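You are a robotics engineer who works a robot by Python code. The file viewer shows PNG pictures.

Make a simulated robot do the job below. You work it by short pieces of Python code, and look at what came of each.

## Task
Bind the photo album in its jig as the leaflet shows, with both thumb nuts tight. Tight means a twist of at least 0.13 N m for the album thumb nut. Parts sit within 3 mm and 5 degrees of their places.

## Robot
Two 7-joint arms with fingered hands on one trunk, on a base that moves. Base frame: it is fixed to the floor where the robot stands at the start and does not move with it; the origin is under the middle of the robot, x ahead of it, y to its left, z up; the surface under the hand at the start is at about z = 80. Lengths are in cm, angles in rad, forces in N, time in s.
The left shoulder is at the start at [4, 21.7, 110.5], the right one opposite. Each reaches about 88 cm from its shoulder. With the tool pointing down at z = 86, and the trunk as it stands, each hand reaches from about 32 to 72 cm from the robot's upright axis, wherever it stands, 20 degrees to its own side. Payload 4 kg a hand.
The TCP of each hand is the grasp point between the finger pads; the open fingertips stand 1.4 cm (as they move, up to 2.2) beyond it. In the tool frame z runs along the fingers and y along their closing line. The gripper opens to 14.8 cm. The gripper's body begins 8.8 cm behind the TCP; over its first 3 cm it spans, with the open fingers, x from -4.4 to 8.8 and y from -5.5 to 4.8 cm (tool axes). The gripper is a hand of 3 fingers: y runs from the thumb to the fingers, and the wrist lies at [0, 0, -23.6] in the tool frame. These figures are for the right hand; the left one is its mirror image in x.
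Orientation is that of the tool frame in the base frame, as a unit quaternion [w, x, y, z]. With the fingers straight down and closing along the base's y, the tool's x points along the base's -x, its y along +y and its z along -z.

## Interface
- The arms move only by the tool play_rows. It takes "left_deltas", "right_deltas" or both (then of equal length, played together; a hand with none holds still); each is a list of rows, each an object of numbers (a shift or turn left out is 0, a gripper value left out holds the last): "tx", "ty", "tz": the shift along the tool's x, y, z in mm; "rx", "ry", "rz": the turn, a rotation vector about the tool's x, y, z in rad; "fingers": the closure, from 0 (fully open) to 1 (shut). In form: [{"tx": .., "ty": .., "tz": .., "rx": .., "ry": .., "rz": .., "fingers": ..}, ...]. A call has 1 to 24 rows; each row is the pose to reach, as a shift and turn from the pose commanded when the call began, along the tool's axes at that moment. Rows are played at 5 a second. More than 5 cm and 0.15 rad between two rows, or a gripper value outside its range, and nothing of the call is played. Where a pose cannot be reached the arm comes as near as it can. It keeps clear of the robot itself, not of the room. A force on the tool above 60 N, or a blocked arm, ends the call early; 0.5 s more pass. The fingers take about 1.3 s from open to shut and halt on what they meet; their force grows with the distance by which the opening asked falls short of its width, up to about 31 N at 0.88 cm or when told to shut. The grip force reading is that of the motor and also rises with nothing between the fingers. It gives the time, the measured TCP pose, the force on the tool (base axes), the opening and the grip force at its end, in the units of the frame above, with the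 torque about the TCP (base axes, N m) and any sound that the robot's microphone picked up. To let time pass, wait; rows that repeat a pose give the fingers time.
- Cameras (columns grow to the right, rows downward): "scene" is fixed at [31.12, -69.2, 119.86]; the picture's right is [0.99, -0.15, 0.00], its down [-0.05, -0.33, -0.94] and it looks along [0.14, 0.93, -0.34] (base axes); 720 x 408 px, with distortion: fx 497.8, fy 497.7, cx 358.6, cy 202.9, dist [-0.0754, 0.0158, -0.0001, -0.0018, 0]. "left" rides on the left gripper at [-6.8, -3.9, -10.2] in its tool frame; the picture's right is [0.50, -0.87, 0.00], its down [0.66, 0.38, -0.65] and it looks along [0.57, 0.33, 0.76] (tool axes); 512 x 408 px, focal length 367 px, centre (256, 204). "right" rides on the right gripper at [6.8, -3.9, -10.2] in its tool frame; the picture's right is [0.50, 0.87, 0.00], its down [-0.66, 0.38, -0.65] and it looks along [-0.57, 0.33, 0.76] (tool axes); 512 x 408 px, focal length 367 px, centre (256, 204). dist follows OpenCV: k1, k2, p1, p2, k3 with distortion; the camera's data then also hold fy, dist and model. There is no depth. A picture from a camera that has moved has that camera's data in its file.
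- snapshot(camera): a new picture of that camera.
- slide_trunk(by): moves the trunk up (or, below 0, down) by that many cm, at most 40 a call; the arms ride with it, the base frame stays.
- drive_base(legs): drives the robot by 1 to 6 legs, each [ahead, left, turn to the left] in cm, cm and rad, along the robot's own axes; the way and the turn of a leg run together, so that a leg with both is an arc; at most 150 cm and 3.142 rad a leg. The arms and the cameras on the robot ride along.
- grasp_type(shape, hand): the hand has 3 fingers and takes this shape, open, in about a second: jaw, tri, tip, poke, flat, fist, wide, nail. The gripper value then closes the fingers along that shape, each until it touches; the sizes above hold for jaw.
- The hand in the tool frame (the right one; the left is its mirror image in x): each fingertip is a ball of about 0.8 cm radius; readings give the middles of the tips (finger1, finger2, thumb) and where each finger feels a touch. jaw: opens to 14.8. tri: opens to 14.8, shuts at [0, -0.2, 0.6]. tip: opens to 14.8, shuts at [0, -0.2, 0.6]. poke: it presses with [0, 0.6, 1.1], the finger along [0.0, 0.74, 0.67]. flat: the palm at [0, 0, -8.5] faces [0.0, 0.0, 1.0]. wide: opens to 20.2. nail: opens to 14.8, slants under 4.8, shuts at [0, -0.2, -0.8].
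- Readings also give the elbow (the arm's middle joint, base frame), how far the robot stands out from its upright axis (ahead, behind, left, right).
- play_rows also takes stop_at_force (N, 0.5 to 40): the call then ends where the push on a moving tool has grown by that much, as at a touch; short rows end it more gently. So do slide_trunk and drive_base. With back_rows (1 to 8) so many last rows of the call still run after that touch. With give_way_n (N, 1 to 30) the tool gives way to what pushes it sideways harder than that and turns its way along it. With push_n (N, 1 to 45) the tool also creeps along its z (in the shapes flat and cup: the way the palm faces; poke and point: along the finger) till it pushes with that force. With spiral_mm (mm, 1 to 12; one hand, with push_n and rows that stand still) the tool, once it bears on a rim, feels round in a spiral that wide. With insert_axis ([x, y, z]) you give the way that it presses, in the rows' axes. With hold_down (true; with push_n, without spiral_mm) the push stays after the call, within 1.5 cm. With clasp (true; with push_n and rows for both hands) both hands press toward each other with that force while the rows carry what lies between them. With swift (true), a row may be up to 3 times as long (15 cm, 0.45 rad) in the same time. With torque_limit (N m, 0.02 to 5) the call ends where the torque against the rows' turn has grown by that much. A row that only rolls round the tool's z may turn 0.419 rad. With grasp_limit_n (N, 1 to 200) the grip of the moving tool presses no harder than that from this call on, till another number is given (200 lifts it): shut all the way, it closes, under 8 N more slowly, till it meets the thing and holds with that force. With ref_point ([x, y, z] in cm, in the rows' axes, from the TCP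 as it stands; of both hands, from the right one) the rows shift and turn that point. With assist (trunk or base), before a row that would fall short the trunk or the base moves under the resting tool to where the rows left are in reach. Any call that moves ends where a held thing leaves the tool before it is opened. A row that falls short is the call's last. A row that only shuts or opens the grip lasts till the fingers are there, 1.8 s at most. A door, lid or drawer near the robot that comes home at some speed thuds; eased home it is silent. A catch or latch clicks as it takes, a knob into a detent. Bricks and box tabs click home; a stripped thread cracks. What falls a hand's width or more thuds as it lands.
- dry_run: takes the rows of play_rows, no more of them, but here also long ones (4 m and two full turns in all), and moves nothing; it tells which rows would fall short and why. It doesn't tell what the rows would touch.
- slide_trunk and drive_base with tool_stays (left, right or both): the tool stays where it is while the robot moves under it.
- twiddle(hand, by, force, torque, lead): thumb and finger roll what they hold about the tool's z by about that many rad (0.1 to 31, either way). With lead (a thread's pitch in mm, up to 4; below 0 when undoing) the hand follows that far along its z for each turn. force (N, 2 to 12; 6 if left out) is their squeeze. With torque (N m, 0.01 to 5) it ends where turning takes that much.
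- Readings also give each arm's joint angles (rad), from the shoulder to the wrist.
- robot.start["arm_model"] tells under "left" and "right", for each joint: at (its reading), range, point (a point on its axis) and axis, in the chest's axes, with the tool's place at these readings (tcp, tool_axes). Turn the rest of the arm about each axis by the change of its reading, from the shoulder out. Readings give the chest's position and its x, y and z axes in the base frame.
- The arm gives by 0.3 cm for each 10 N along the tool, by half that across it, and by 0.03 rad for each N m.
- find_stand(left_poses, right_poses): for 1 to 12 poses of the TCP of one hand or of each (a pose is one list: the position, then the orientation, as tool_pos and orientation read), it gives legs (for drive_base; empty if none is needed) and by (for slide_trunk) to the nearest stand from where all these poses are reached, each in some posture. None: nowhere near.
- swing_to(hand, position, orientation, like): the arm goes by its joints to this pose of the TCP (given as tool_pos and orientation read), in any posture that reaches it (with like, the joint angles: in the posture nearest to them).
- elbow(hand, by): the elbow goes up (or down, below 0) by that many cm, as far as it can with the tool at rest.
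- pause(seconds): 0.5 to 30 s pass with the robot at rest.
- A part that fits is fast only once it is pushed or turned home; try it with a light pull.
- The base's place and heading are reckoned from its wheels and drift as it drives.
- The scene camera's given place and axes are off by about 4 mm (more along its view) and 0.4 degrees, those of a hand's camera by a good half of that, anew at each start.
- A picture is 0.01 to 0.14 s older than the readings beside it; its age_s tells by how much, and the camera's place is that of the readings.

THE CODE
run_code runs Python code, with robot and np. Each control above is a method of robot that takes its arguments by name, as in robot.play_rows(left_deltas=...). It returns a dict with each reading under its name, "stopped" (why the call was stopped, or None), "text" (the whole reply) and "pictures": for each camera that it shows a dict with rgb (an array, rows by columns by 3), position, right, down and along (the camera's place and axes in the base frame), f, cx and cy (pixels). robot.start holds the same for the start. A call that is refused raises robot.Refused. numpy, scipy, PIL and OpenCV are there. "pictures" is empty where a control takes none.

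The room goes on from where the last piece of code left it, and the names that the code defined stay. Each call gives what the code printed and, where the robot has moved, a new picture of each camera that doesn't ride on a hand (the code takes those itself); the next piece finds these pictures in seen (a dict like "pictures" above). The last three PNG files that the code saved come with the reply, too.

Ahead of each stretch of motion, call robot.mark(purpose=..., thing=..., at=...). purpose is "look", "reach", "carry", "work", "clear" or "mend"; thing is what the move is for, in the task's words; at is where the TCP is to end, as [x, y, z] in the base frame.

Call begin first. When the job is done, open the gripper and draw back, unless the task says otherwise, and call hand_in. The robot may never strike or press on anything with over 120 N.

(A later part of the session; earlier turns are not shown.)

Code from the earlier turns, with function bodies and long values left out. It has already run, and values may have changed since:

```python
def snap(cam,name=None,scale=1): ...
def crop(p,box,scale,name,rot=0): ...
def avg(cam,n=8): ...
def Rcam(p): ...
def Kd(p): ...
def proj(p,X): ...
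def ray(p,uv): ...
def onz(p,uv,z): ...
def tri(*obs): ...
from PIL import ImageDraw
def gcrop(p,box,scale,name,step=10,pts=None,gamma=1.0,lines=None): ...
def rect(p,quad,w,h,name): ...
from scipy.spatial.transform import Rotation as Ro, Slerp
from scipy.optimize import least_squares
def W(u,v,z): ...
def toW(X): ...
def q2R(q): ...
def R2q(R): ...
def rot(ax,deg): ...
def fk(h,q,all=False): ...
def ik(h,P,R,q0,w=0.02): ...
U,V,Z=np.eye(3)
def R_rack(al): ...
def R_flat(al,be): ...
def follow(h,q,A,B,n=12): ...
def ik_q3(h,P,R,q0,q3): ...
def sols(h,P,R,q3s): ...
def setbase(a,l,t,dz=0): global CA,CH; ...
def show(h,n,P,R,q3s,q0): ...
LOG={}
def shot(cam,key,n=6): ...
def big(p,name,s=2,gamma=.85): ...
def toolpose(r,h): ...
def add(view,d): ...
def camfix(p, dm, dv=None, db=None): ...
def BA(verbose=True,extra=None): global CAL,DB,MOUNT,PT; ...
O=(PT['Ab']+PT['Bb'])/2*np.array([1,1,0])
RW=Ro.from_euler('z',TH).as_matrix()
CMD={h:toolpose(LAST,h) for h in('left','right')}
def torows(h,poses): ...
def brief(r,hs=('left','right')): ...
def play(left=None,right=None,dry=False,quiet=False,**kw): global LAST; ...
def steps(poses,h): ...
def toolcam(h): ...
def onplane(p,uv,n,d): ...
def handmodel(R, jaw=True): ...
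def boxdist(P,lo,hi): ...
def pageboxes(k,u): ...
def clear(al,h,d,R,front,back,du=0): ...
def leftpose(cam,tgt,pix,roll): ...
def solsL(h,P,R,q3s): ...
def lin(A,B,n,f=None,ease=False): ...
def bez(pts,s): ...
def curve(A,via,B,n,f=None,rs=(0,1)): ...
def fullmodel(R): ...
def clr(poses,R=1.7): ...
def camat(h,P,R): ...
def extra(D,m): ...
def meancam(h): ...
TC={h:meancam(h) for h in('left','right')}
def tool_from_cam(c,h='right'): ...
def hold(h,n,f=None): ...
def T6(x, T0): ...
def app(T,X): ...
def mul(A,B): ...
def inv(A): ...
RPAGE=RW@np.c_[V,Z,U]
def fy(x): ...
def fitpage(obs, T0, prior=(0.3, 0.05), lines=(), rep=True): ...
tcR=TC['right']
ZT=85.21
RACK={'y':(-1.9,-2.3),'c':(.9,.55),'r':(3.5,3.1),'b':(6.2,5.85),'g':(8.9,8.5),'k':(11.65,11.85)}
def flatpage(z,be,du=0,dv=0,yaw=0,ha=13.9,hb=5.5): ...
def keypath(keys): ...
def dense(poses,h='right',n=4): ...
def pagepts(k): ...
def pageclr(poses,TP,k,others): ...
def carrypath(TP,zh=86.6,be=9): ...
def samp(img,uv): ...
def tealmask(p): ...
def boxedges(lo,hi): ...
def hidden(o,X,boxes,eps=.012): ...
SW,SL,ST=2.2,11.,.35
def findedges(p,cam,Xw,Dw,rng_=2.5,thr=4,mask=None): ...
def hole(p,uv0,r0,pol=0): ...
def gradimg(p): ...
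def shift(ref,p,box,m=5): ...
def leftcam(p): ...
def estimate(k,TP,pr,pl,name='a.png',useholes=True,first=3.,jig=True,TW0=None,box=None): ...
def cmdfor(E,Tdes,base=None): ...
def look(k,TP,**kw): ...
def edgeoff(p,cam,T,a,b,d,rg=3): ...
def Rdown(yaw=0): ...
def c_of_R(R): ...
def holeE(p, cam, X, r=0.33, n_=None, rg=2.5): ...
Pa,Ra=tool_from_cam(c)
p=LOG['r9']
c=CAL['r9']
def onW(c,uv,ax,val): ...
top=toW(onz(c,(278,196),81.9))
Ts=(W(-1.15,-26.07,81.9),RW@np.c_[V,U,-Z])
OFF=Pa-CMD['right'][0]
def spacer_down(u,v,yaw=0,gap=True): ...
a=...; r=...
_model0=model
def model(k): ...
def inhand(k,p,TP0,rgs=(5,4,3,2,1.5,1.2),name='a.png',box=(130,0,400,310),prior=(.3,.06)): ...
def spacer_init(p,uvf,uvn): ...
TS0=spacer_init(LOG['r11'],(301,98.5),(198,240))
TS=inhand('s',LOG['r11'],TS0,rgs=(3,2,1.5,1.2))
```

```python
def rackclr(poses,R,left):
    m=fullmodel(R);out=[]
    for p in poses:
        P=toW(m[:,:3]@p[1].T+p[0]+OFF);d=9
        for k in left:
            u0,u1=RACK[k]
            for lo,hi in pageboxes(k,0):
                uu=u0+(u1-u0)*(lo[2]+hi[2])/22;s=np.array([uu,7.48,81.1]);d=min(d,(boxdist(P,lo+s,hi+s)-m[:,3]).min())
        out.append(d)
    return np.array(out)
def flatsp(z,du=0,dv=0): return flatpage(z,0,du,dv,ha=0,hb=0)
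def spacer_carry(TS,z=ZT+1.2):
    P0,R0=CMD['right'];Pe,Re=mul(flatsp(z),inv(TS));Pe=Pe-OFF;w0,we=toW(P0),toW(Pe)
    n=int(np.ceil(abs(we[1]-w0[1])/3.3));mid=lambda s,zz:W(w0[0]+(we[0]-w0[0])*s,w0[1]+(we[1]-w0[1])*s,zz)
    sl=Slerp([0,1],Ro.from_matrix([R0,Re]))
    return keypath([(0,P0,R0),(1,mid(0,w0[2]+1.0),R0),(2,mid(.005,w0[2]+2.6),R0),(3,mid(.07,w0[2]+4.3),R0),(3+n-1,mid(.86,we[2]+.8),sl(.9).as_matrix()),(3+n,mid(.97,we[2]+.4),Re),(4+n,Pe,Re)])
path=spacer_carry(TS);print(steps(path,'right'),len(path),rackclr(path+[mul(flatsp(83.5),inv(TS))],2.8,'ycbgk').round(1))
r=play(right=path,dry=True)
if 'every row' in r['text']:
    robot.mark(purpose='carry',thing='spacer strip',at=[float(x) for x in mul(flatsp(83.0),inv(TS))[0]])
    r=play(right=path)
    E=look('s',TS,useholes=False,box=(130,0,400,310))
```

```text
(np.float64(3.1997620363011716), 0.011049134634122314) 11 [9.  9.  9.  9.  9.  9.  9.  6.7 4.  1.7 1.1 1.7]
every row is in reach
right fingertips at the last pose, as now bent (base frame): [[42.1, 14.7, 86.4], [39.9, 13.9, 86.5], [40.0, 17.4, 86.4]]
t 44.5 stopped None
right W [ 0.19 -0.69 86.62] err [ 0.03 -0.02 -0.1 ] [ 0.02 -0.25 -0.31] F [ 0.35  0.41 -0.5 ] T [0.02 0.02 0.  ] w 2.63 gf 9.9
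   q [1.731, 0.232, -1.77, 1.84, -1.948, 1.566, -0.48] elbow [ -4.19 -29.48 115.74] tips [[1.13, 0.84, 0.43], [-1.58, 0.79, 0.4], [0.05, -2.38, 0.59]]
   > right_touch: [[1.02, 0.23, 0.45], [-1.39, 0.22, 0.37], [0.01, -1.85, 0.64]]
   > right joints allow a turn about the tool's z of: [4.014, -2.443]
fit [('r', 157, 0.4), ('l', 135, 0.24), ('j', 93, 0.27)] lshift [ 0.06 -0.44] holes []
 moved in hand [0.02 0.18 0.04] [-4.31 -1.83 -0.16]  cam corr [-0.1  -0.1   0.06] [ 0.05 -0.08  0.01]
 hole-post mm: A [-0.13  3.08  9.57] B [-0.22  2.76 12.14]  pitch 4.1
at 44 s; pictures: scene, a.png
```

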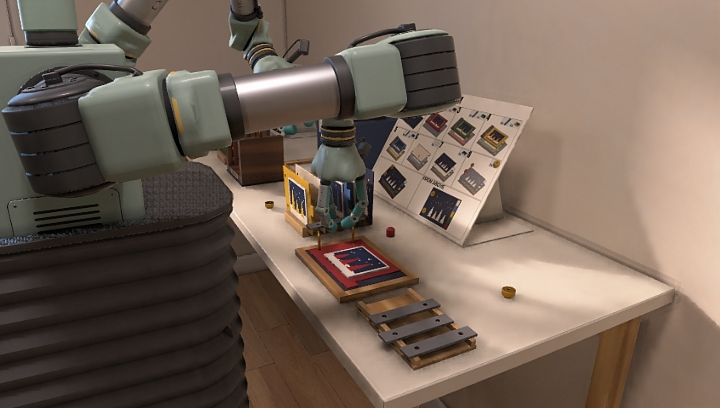

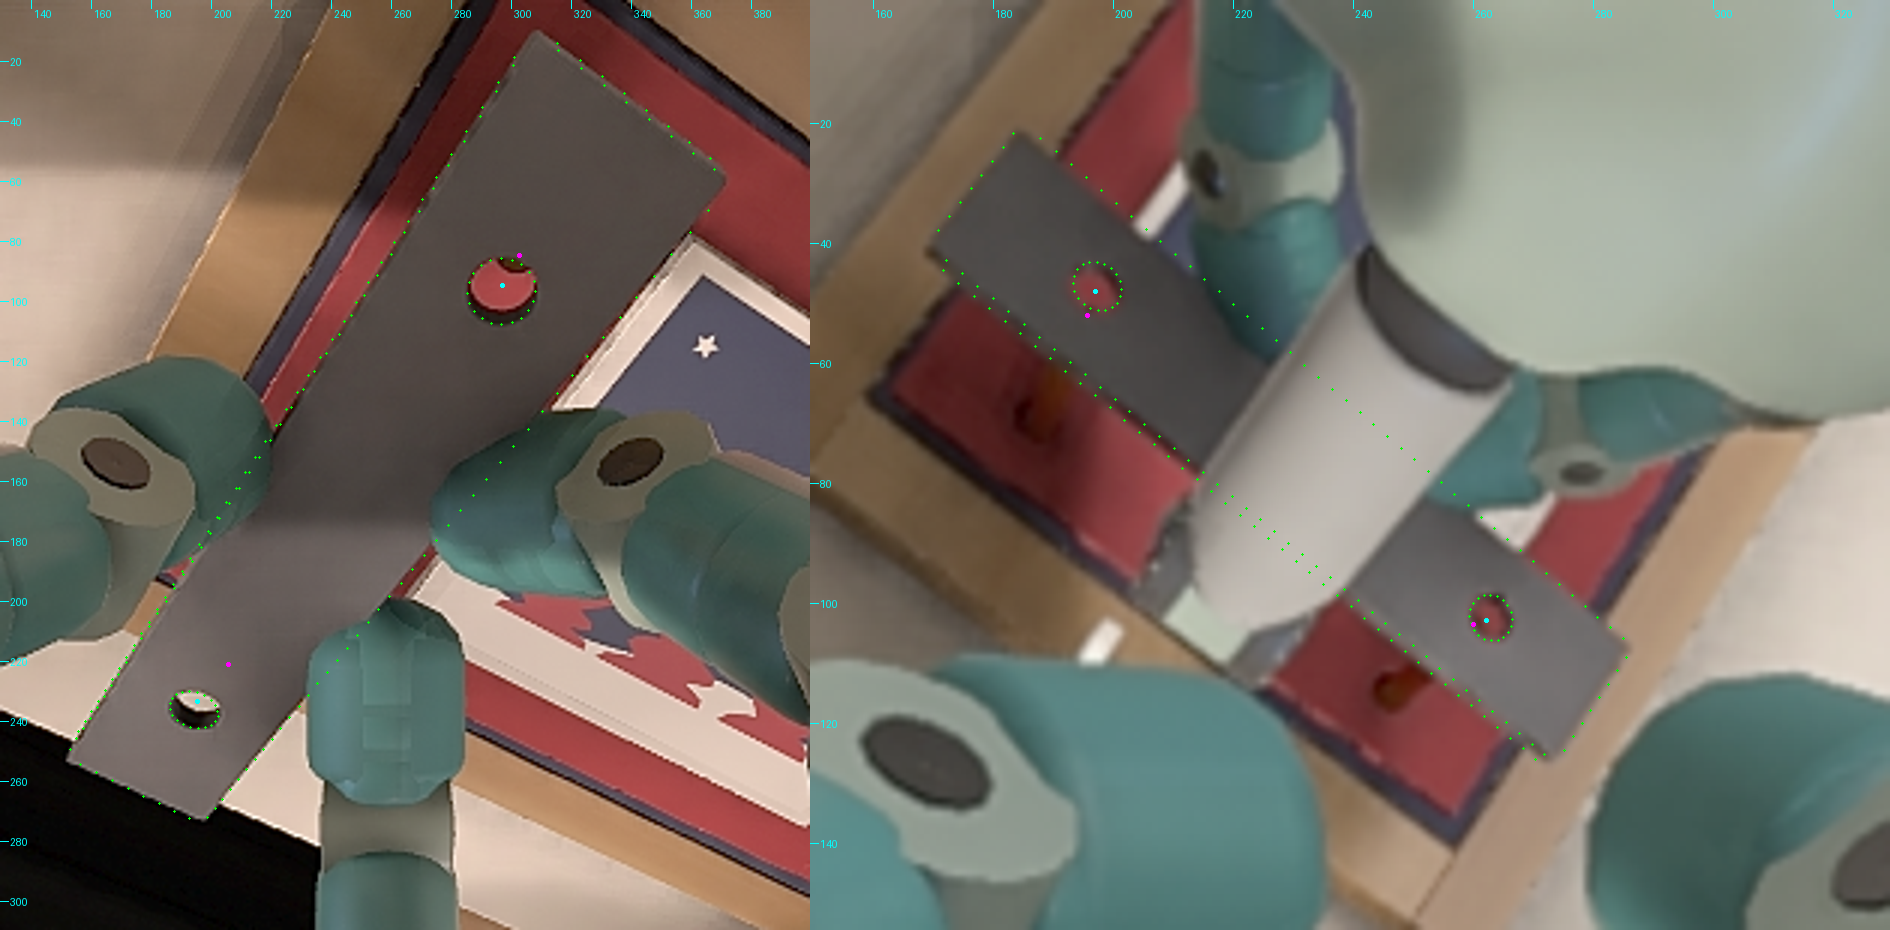

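```python
TS=inhand('s',E['pr'],E['TP'],rgs=(3,2,1.5,1.2),name='b.png')
E=look('s',TS,useholes=False,box=(130,0,400,310),first=2)
def halfway(Tdes,E,k=.5):
    # keep part of the present roll about the strip's long axis
    R=E['T'][1];ro=np.degrees(np.arcsin(-R[2,0]));return (Tdes[0],rot(RW@U,-ro*(1-k))@Tdes[1])
goal=cmdfor(E,halfway(flatsp(ZT+.42),E))
r=play(right=lin(CMD['right'],goal,3))
E=look('s',E['TP'],useholes=False,box=(130,0,400,310),first=2)
```

```text
inhand 154 0.27 shift [ 0.01 -0.   -0.02] [-3.02  0.05 -0.03] tips in part [[-1.64, 1.18, 0.33], [-1.69, -1.53, 0.26], [1.51, -0.01, -0.13]]
fit [('r', 155, 0.23), ('l', 135, 0.35), ('j', 93, 0.24)] lshift [ 0.   -0.44] holes []
 moved in hand [-0.   -0.   -0.01] [-0.46  0.07 -0.03]  cam corr [-0.1  -0.09  0.06] [ 0.06 -0.08  0.  ]
 hole-post mm: A [-0.13  3.    9.6 ] B [-0.22  2.76 12.3 ]  pitch 7.5
t 45.5 stopped None
right W [ 0.07 -1.15 86.09] err [-0.12 -0.17  0.11] [-0.07 -0.16 -0.1 ] F [0.  0.  0.3] T [-0.02  0.02 -0.02] w 2.63 gf 10.0
   q [1.688, 0.284, -1.745, 1.841, -1.923, 1.52, -0.52] elbow [ -3.83 -31.17 113.97] tips [[1.13, 0.84, 0.43], [-1.58, 0.79, 0.4], [0.05, -2.38, 0.59]]
   > right_touch: [[1.12, 0.23, 0.53], [-1.42, 0.21, 0.43], [-0.01, -1.91, 0.55]]
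   > right joints allow a turn about the tool's z of: [4.014, -2.443]
fit [('r', 152, 0.25), ('l', 146, 0.4), ('j', 91, 0.35)] lshift [-0.06 -0.38] holes []
 moved in hand [-0.02 -0.01 -0.07] [ 0.3   0.8  -0.02]  cam corr [-0.04 -0.02  0.13] [ 0.   -0.06  0.02]
 hole-post mm: A [-0.01 -0.86  5.07] B [-0.06 -0.54  4.07]  pitch 3.4
at 45 s; pictures: scene, b.png, a.png
```

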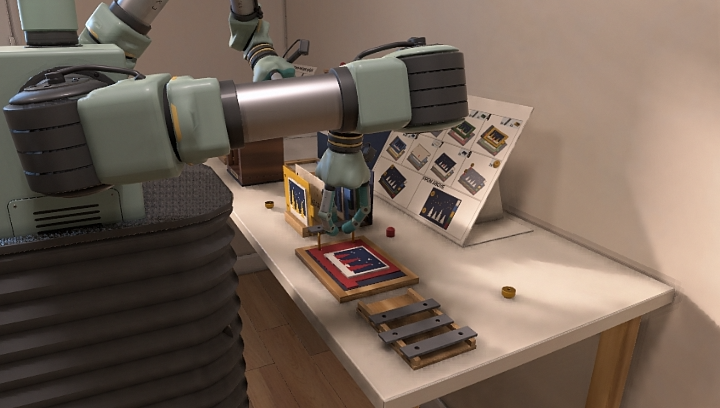

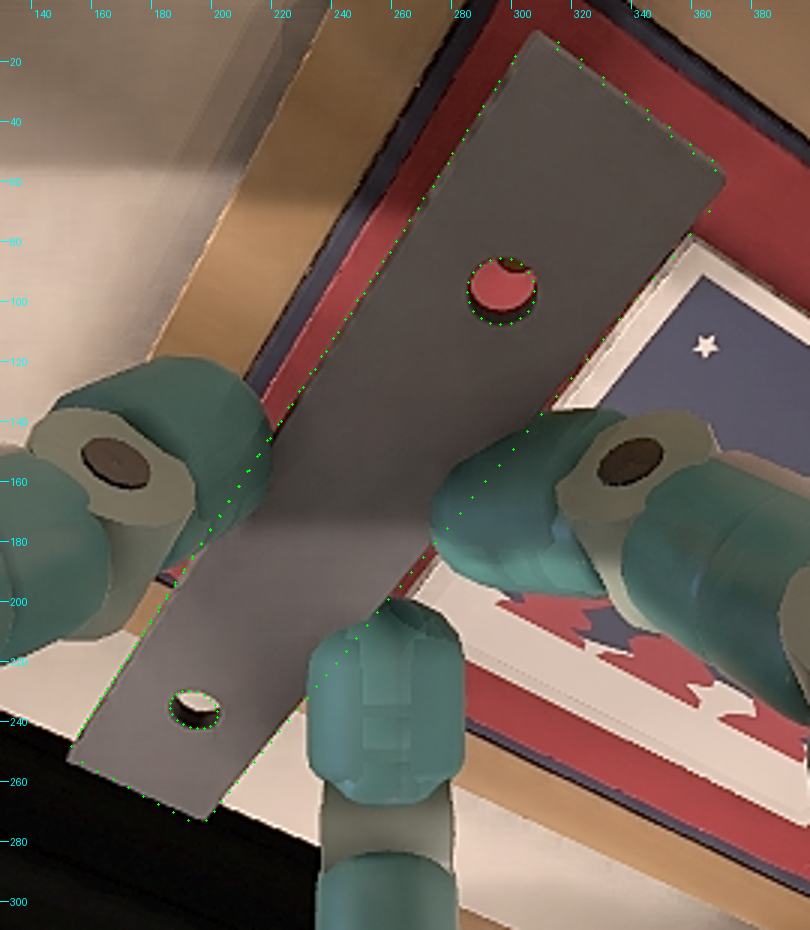

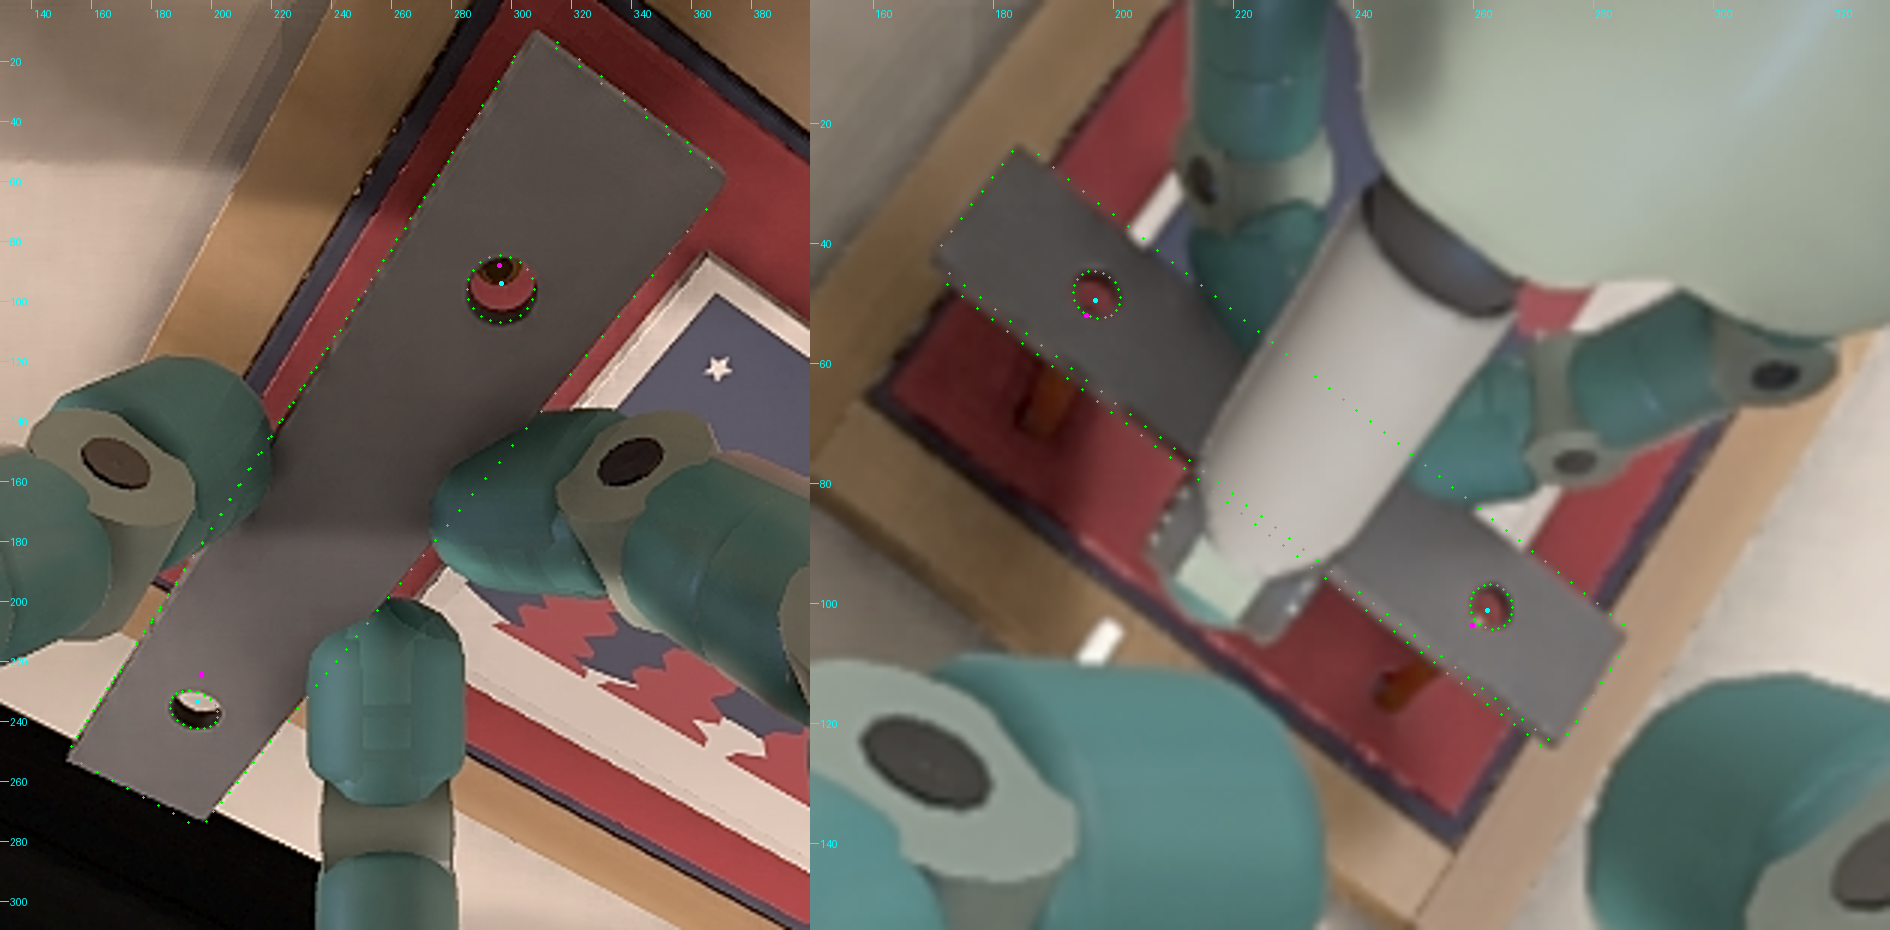

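```python
path=[cmdfor(E,halfway(flatsp(z),E,0))+(None,) for z in(ZT+.3,ZT+.05,ZT-.3,ZT-.8,ZT-1.4,ZT-1.9,83.05)]
r=play(right=path,stop_at_force=3)
E=look('s',E['TP'],useholes=False,box=(130,0,400,310),first=2.5)
```

```text
t 47.5 stopped None
right W [ 0.02 -1.16 83.5 ] err [-0.16 -0.25  0.13] [ 0.06  0.   -0.01] F [0.38 0.19 0.3 ] T [-0.03  0.01  0.  ] w 2.63 gf 9.8
   q [1.642, 0.283, -1.773, 1.85, -1.981, 1.48, -0.476] elbow [ -3.67 -31.44 112.4 ] tips [[1.13, 0.84, 0.43], [-1.58, 0.79, 0.4], [0.05, -2.38, 0.59]]
   > right_touch: [[1.1, 0.22, 0.47], [-1.5, 0.16, 0.34], [0.04, -1.86, 0.64]]
   > right joints allow a turn about the tool's z of: [4.014, -2.618]
fit [('r', 143, 0.28), ('l', 148, 0.49), ('j', 93, 0.26)] lshift [-0.06 -0.44] holes []
 moved in hand [ 0.  0. -0.] [-0.33  0.14 -0.06]  cam corr [-0.1  -0.03  0.08] [ 0.04 -0.08 -0.02]
 hole-post mm: A [  0.18   0.15 -21.98] B [  0.13  -0.11 -22.18]  pitch 3.6
at 47 s; pictures: scene, a.png
```

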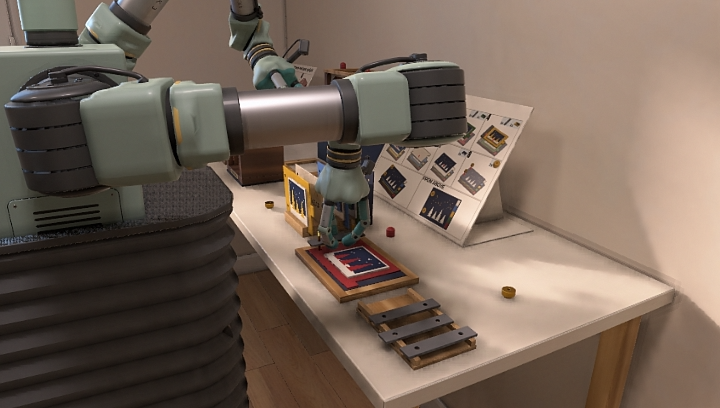

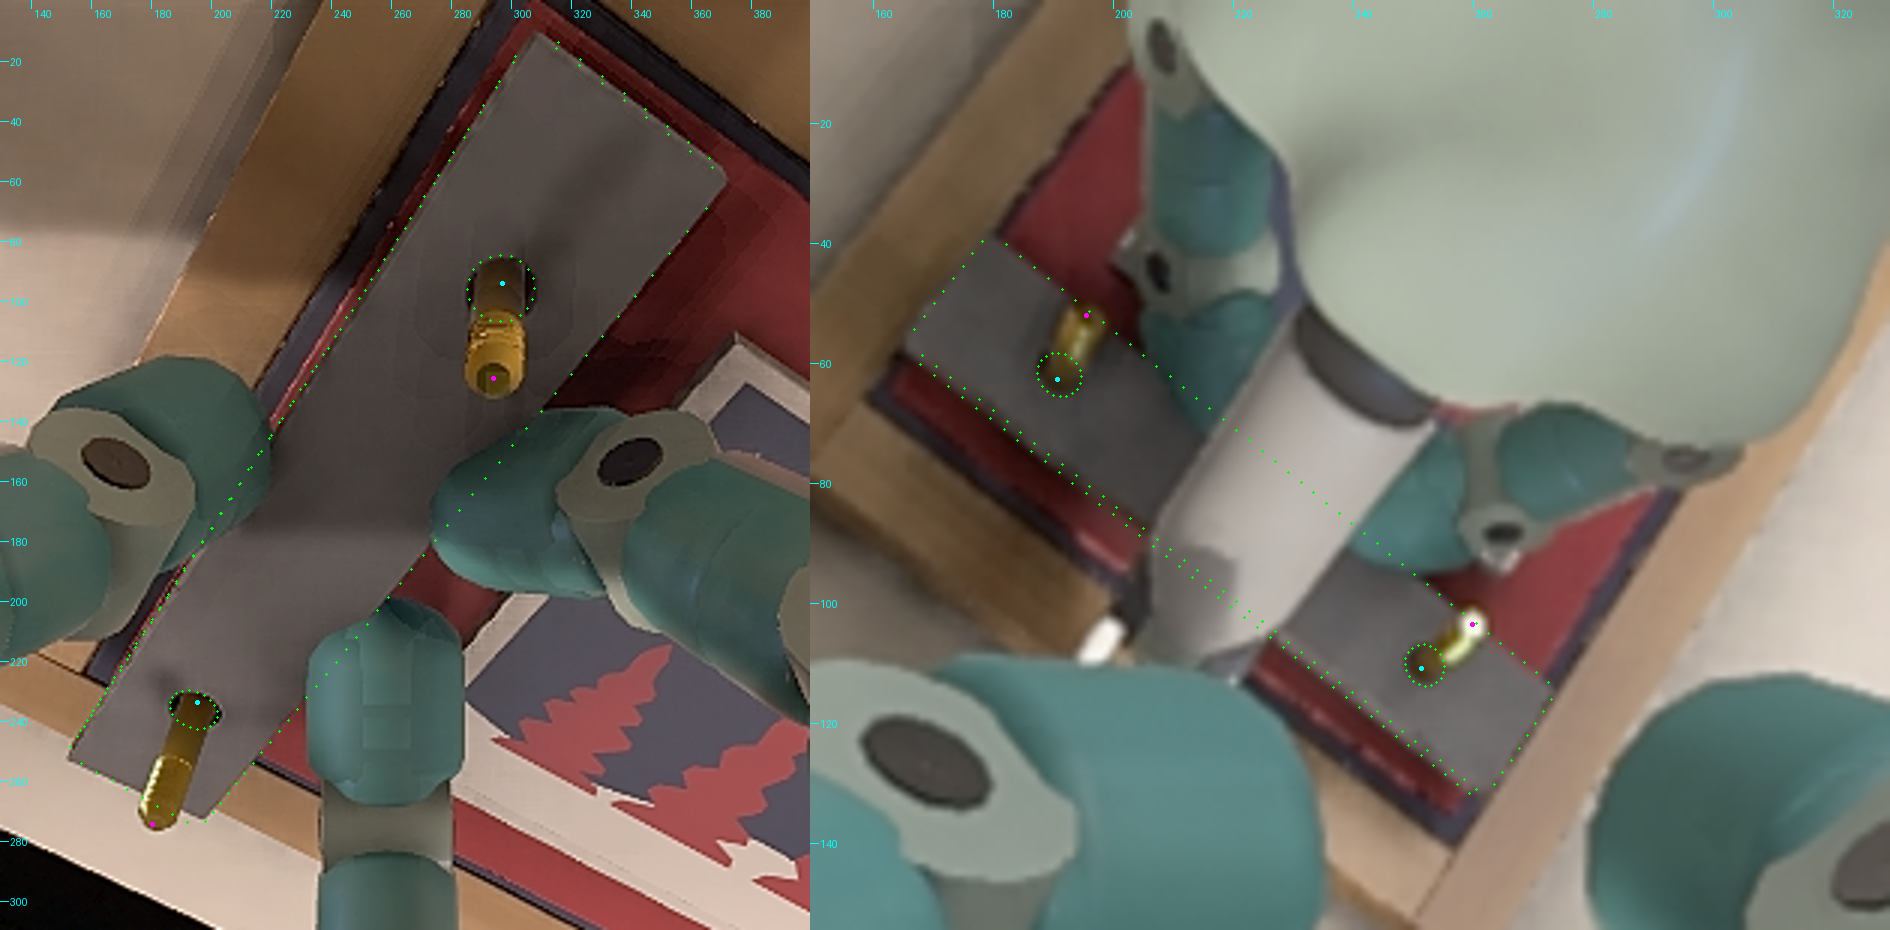

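```python
OFF=RW@np.array([-.14,-.21,.12])
def upage(k,h): return RACK[k][0]+(RACK[k][1]-RACK[k][0])*h/11
def grasp_pose(k,h,al,d,du):
    Rg=R_rack(al);M=W(upage(k,h)+du,7.49+d,81.1+h);return (M-.6*Rg[:,2]-OFF,Rg)
def to_page(G,back=3.2,fo=c_of_R(2.75)):
    P0,R0=CMD['right'];pre=(G[0]-back*G[1][:,2]-RW@U*.15,G[1]);w0=toW(P0)
    up=[(P0,R0,fo),(P0+Z*1.2,R0,fo),(W(w0[0],w0[1]-.1,max(w0[2]+2.2,87.0)),R0,fo)]
    we=toW(pre[0]);ang=Ro.from_matrix(R0.T@G[1]).magnitude();n=int(np.ceil(ang/.135/.94))
    sw=curve(up[-1],[W(w0[0],w0[1]-1.5,93),W(we[0],we[1]-5,we[2]+2)],pre,n,None,(0,.94))
    sw=[(p[0],p[1],fo+(.91-fo)*min(1,(i+1)/6)) for i,p in enumerate(sw)]
    return up+sw
G=grasp_pose('g',9.4,16,.7,.62)
path=to_page(G);dd=dense(path)
print(len(path),steps(path,'right'),clr([(p[0]+OFF,p[1]) for p in dd[12:]],2.2).min(0),rackclr(dd,2.3,'ycbgk').min())
r=play(right=path,dry=True)
if 'every row' in r['text']:
    robot.mark(purpose='clear',thing='spacer strip',at=[float(x) for x in path[2][0]+OFF])
    r=play(right=path[:3],quiet=True)
    robot.mark(purpose='reach',thing='green page',at=[float(x) for x in G[0]+OFF])
    r=play(right=path[3:])
    a=shot('right','r12');b=shot('left','l7');big(a,'a.png');gcrop(b,(40,0,380,175),4,'b.png',gamma=.7)
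```

```text
18 (np.float64(2.4346811113572606), 0.13170665770539547) [ 1.64  4.24 10.45  5.34] 0.9938101256138744
every row is in reach
right fingertips at the last pose, as now bent (base frame): [[48.2, 24.1, 92.5], [48.4, 23.5, 90.0], [45.2, 23.0, 91.4]]
t 53.3 stopped None
right W [ 9.06  4.47 91.65] err [-0.11 -0.28  0.22] [ 0.24 -0.23 -0.2 ] F [-0.16  0.16 -1.2 ] T [ 0.    0.   -0.02] w 1.33 gf 0.1
   q [1.112, 0.511, -1.223, 1.574, -1.189, 0.82, -2.841] elbow [ -9.34 -39.74  96.37] tips [[1.25, 0.71, 0.6], [-1.13, 0.63, 0.56], [-0.01, -1.41, 0.63]]
   > right joints allow a turn about the tool's z of: [6.283, -0.175]
at 53 s; pictures: scene, a.png, b.png
```

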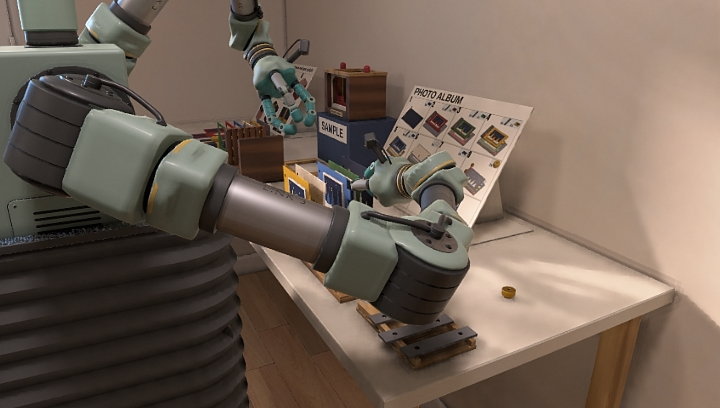

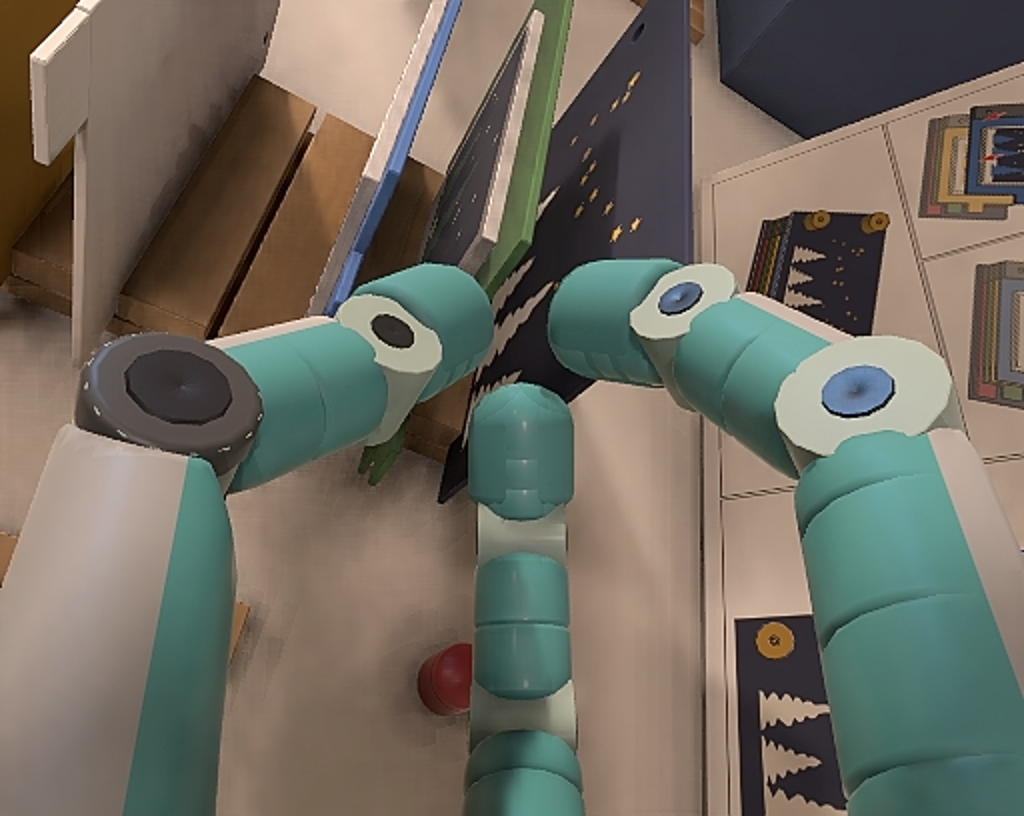

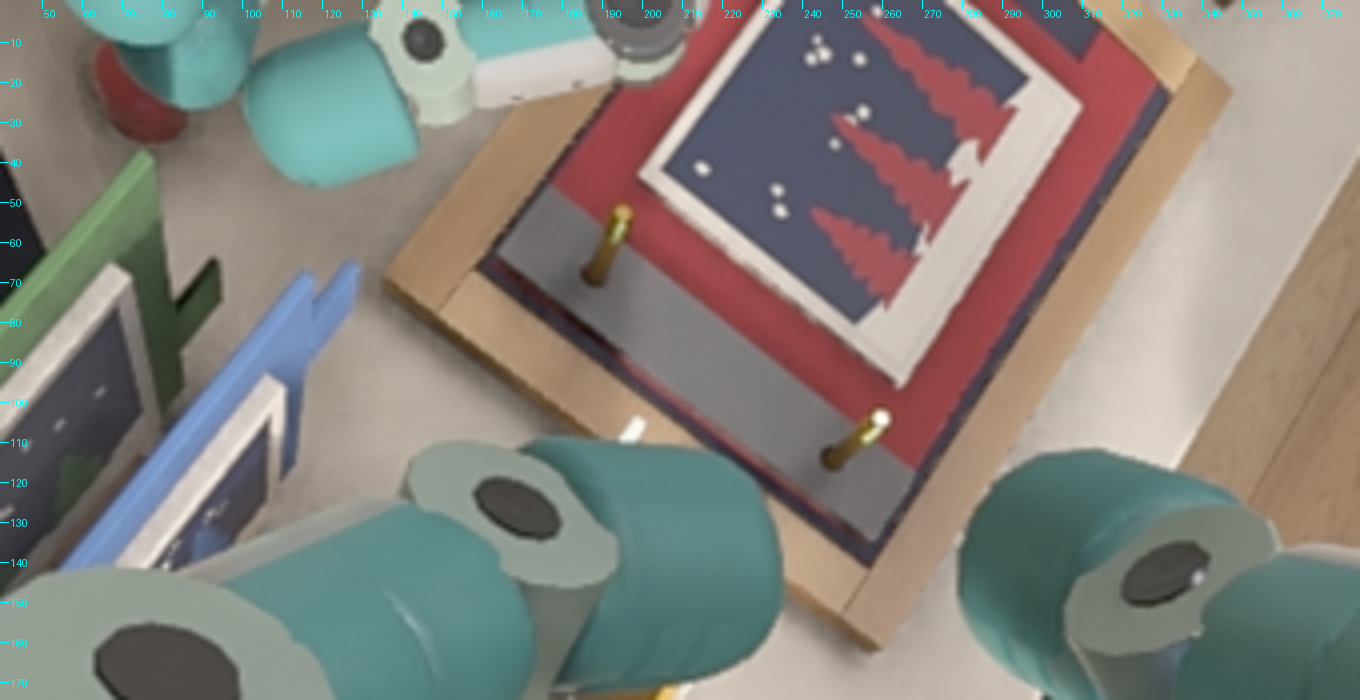

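```python
def rackpage(k):
    lean=np.degrees(np.arctan2(RACK[k][1]-RACK[k][0],11));return (W(RACK[k][0],7.49,81.1),rot(RW@V,lean)@RPAGE)
def findpage(k,p,h,name='a.png'):
    Tt=(CMD['right'][0]+OFF,CMD['right'][1]);T0=mul(inv(Tt),rackpage(k))
    T=inhand(k,p,T0,rgs=(4,3,2,1.5,1.2),name=name,prior=(.15,.02));Tw=mul(Tt,T)
    e=toW(app(Tw,[0,h,0]));print('edge point',e,'expected',toW(app(rackpage(k),[0,h,0])));return e,Tw
e,Tw=findpage('g',LOG['r12'],9.4)
```

```text
inhand 274 0.26 shift [-0.   -0.09 -0.14] [-0.08 -0.24 -0.01] tips in part [[-1.91, 11.39, 1.35], [-2.6, 9.12, 1.19], [-2.23, 10.25, -0.81]]
edge point [ 8.47  7.36 90.53] expected [ 8.56  7.49 90.49]
at 53 s; pictures: a.png
```

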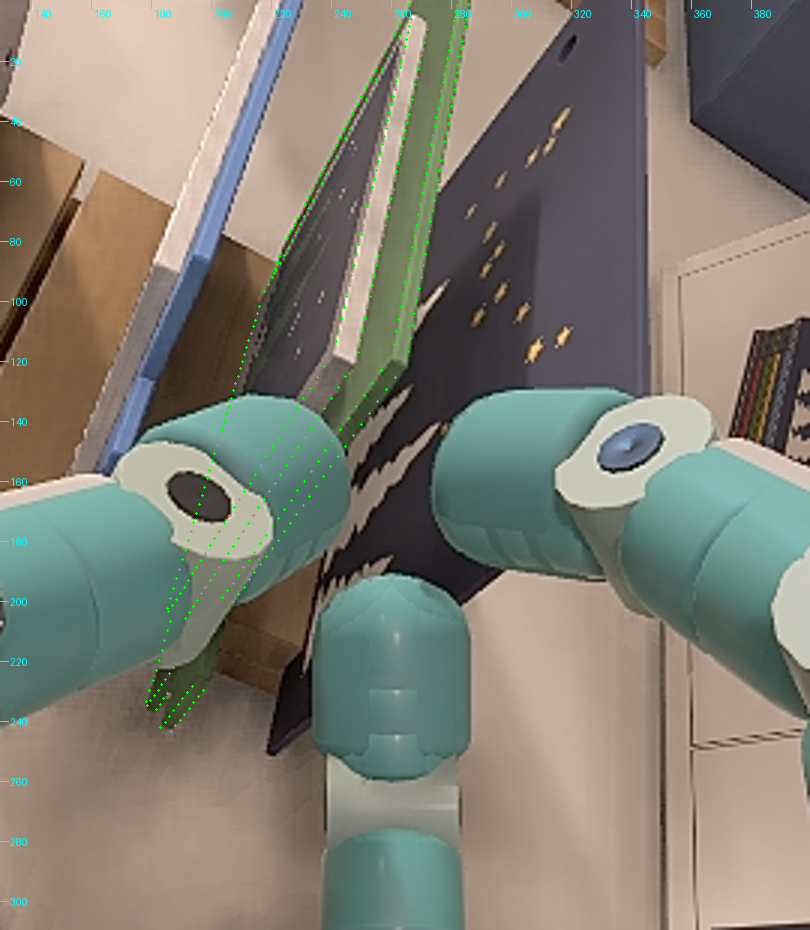

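```python
def approach(G,corr,k):
    Pg,Rg=G[0]+RW@np.array(corr),G[1];mid=Pg-1.5*Rg[:,2]-RW@U*.16
    path=lin(CMD['right'],(mid,Rg),3,.91)+lin((mid,Rg),(Pg,Rg),4,.91)
    r=play(right=path,stop_at_force=3)
    if r['stopped']:return None
    r=play(right=hold('right',2,1.0),grasp_limit_n=200)
    a=shot('right','g_'+k);Tt=(CMD['right'][0]+OFF,CMD['right'][1])
    return a
a=approach(G,(-.06,-.08,0),'g')
if a is not None:
    def guessTP(al,h,d):
        R=R_rack(al).T@RPAGE;return (np.array([0,-.22,.6])-R@np.array([d,h,0]),R)
    TP=inhand('g',a,guessTP(16,9.4,.68),name='a.png');big(a,'b.png')
```

```text
t 55.3 stopped None
right W [ 9.1   7.45 90.65] err [-0.16 -0.29  0.1 ] [ 0.01 -0.18 -0.07] F [0.1  0.28 0.  ] T [-0.02  0.02  0.  ] w 1.33 gf 0.1
   q [1.11, 0.442, -1.244, 1.539, -1.216, 0.78, -2.81] elbow [ -8.32 -37.08  96.1 ] tips [[1.25, 0.71, 0.6], [-1.13, 0.63, 0.56], [-0.01, -1.41, 0.63]]
   > right joints allow a turn about the tool's z of: [6.283, -0.175]
t 56.6 stopped None
right W [ 9.06  7.48 90.67] err [-0.19 -0.26  0.12] [ 0.08 -0.12 -0.03] F [ 0.35 -0.22 -0.7 ] T [ 0.   -0.02  0.03] w 0.21 gf 30.9
   q [1.11, 0.442, -1.244, 1.539, -1.216, 0.78, -2.81] elbow [ -8.32 -37.08  96.1 ] tips [[0.65, 0.45, 0.43], [-0.42, 0.41, 0.52], [0.0, -0.89, 0.43]]
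   > left_mean force: [0.04, -0.11, 0.13]
   > right_mean force: [0.1, 0.15, 0.1]
   > right_touch: [-, -, [0.01, -0.34, 0.55]]
   > right joints allow a turn about the tool's z of: [6.283, -0.175]
inhand 289 0.24 shift [ 0.35 -0.19 -0.2 ] [-0.73 -1.75 -0.37] tips in part [[0.72, 9.7, 0.88], [0.54, 8.64, 0.83], [0.54, 9.08, -0.46]]
at 57 s; pictures: scene, a.png, b.png
```

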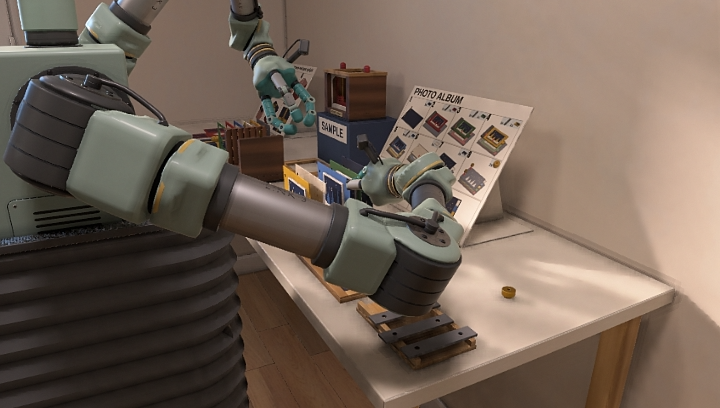

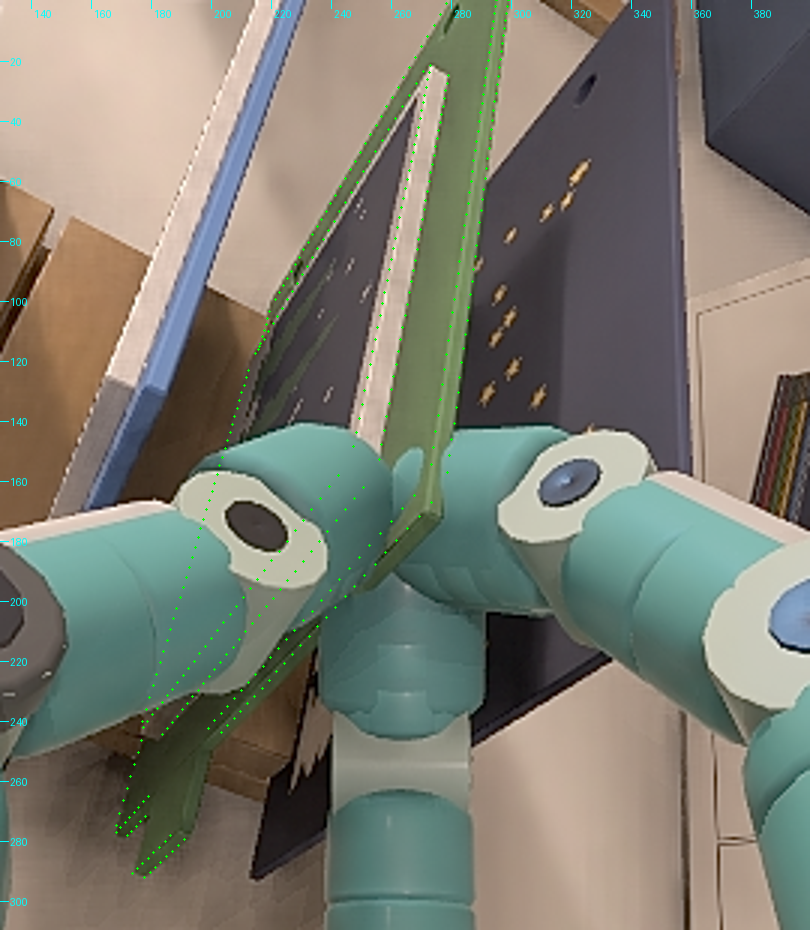

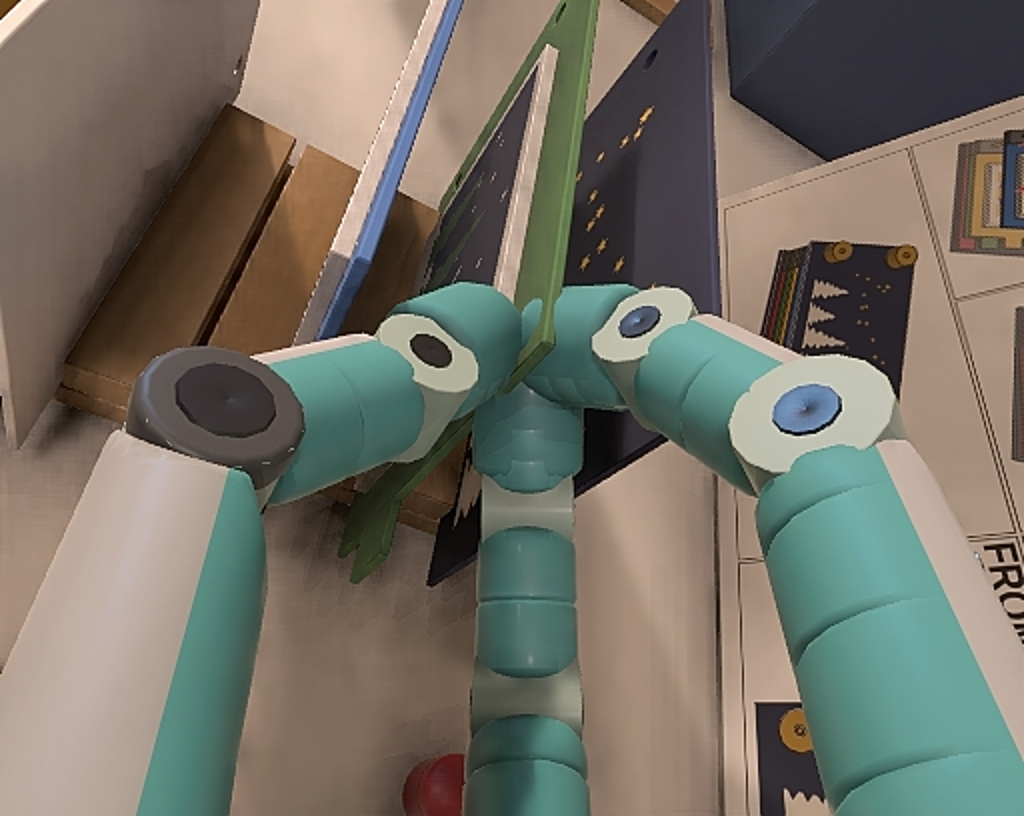

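```python
def carrypath(TP,zh=86.6,be=9,ha=13.9,hb=5.5,L=15,lift=87.0):
    P0,R0=CMD['right'];d=lambda *a:P0+RW@np.array(a,float)
    Pe,Re=mul(flatpage(zh,be,ha=ha,hb=hb),inv(TP));Pe=Pe-OFF
    Pw=toW(P0);far=toW(app(mul((P0+OFF,R0),TP),[L,5,0]))[1];dv=5.0-far
    bot=toW(app(mul((P0+OFF,R0),TP),[[0,0,0],[L,0,0]]))[:,2].min();dz=lift-bot
    sl=Slerp([0,1],Ro.from_matrix([R0,Re]));Rm=sl(.58).as_matrix()
    Pm=W(Pw[0]*.4+.6*toW(Pe)[0],toW(Pe)[1]+.5,max(Pw[2]+dz-2.2,toW(Pe)[2]+3.5))
    P2=Pe+(Pm-Pe)*.05
    return keypath([(0,P0,R0),(1,d(-.03,-.9,.4),R0),(2,d(-.08,-2.2,1.2),R0),(3,d(-.1,-3.1,dz*.5),R0),(4,d(-.1,-4,dz*.82),R0),(5,d(-.1,-5.8,dz),R0),(9,d(-.1,dv,dz),R0),(16,Pm,Rm),(22,P2,sl(.985).as_matrix()),(23,Pe,Re)])
def do_carry(k,TP,others,name,zh=86.7,**kw):
    path=carrypath(TP,zh,**kw);dd=dense(path);c=pageclr(dd[20:],TP,k,others)
    print(steps(path,'right'),'page clr',c.min(0),c[:,3].max(),'early',pageclr(dd[:20],TP,k,others).min(0),'hand',clr([(p[0]+OFF,p[1]) for p in dd],1.0).min(0))
    r=play(right=path,dry=True)
    if 'every row' in r['text'] and c[:,:3].min()>.8:
        robot.mark(purpose='carry',thing=name,at=[float(x) for x in path[-1][0]+OFF-Z*3])
        r=play(right=path);return True
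    return False
if do_carry('g',TP,'ycb','green page'):
    a=shot('right','h_g');TP=inhand('g',a,TP,name='b.png')
    E=look('g',TP)
```

```text
(np.float64(3.487137671141621), 0.13124251096154477) page clr [ 1.44  2.38  5.14 89.11] 98.45237734092942 early [ 5.66  2.31  3.   92.59] hand [6.44 4.25 3.8  5.21]
every row is in reach
right fingertips at the last pose, as now bent (base frame): [[48.5, 4.7, 87.9], [47.7, 4.2, 88.0], [47.9, 4.6, 89.1]]
t 61.6 stopped None
right W [  3.57 -13.71  88.31] err [-0.08 -0.08  0.01] [ 0.12 -0.32 -0.04] F [-0.16  0.48 -0.2 ] T [-0.02  0.01  0.02] w 0.24 gf 31.0
   q [1.004, 0.803, -1.21, 1.405, -0.908, 1.491, -2.054] elbow [-16.03 -48.44  96.41] tips [[0.49, 0.43, 0.54], [-0.42, 0.41, 0.52], [0.0, -0.89, 0.43]]
   > right_touch: [-, -, [0.02, -0.37, 0.46]]
   > right joints allow a turn about the tool's z of: [5.76, -1.047]
inhand 322 0.25 shift [ 0.02  0.08 -0.05] [-0.48 -0.92 -1.23] tips in part [[0.79, 9.48, 0.83], [0.56, 8.6, 0.79], [0.55, 9.07, -0.5]]
fit [('r', 332, 0.22), ('l', 253, 0.22), ('j', 107, 0.35)] lshift [-0.62  0.31] holes [([-0.36, -0.26], 3.6, 90), ([0.21, 0.34], 3.6, 48)]
 moved in hand [-0.38  0.02 -0.14] [ 0.5   0.24 -1.25]  cam corr [ 0.01 -0.04  0.02] [0.08 0.07 0.03]
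 hole-post mm: A [-3.43  1.07 13.95] B [-3.5   0.59 15.63]  pitch 8.4
at 62 s; pictures: scene, b.png, a.png
```

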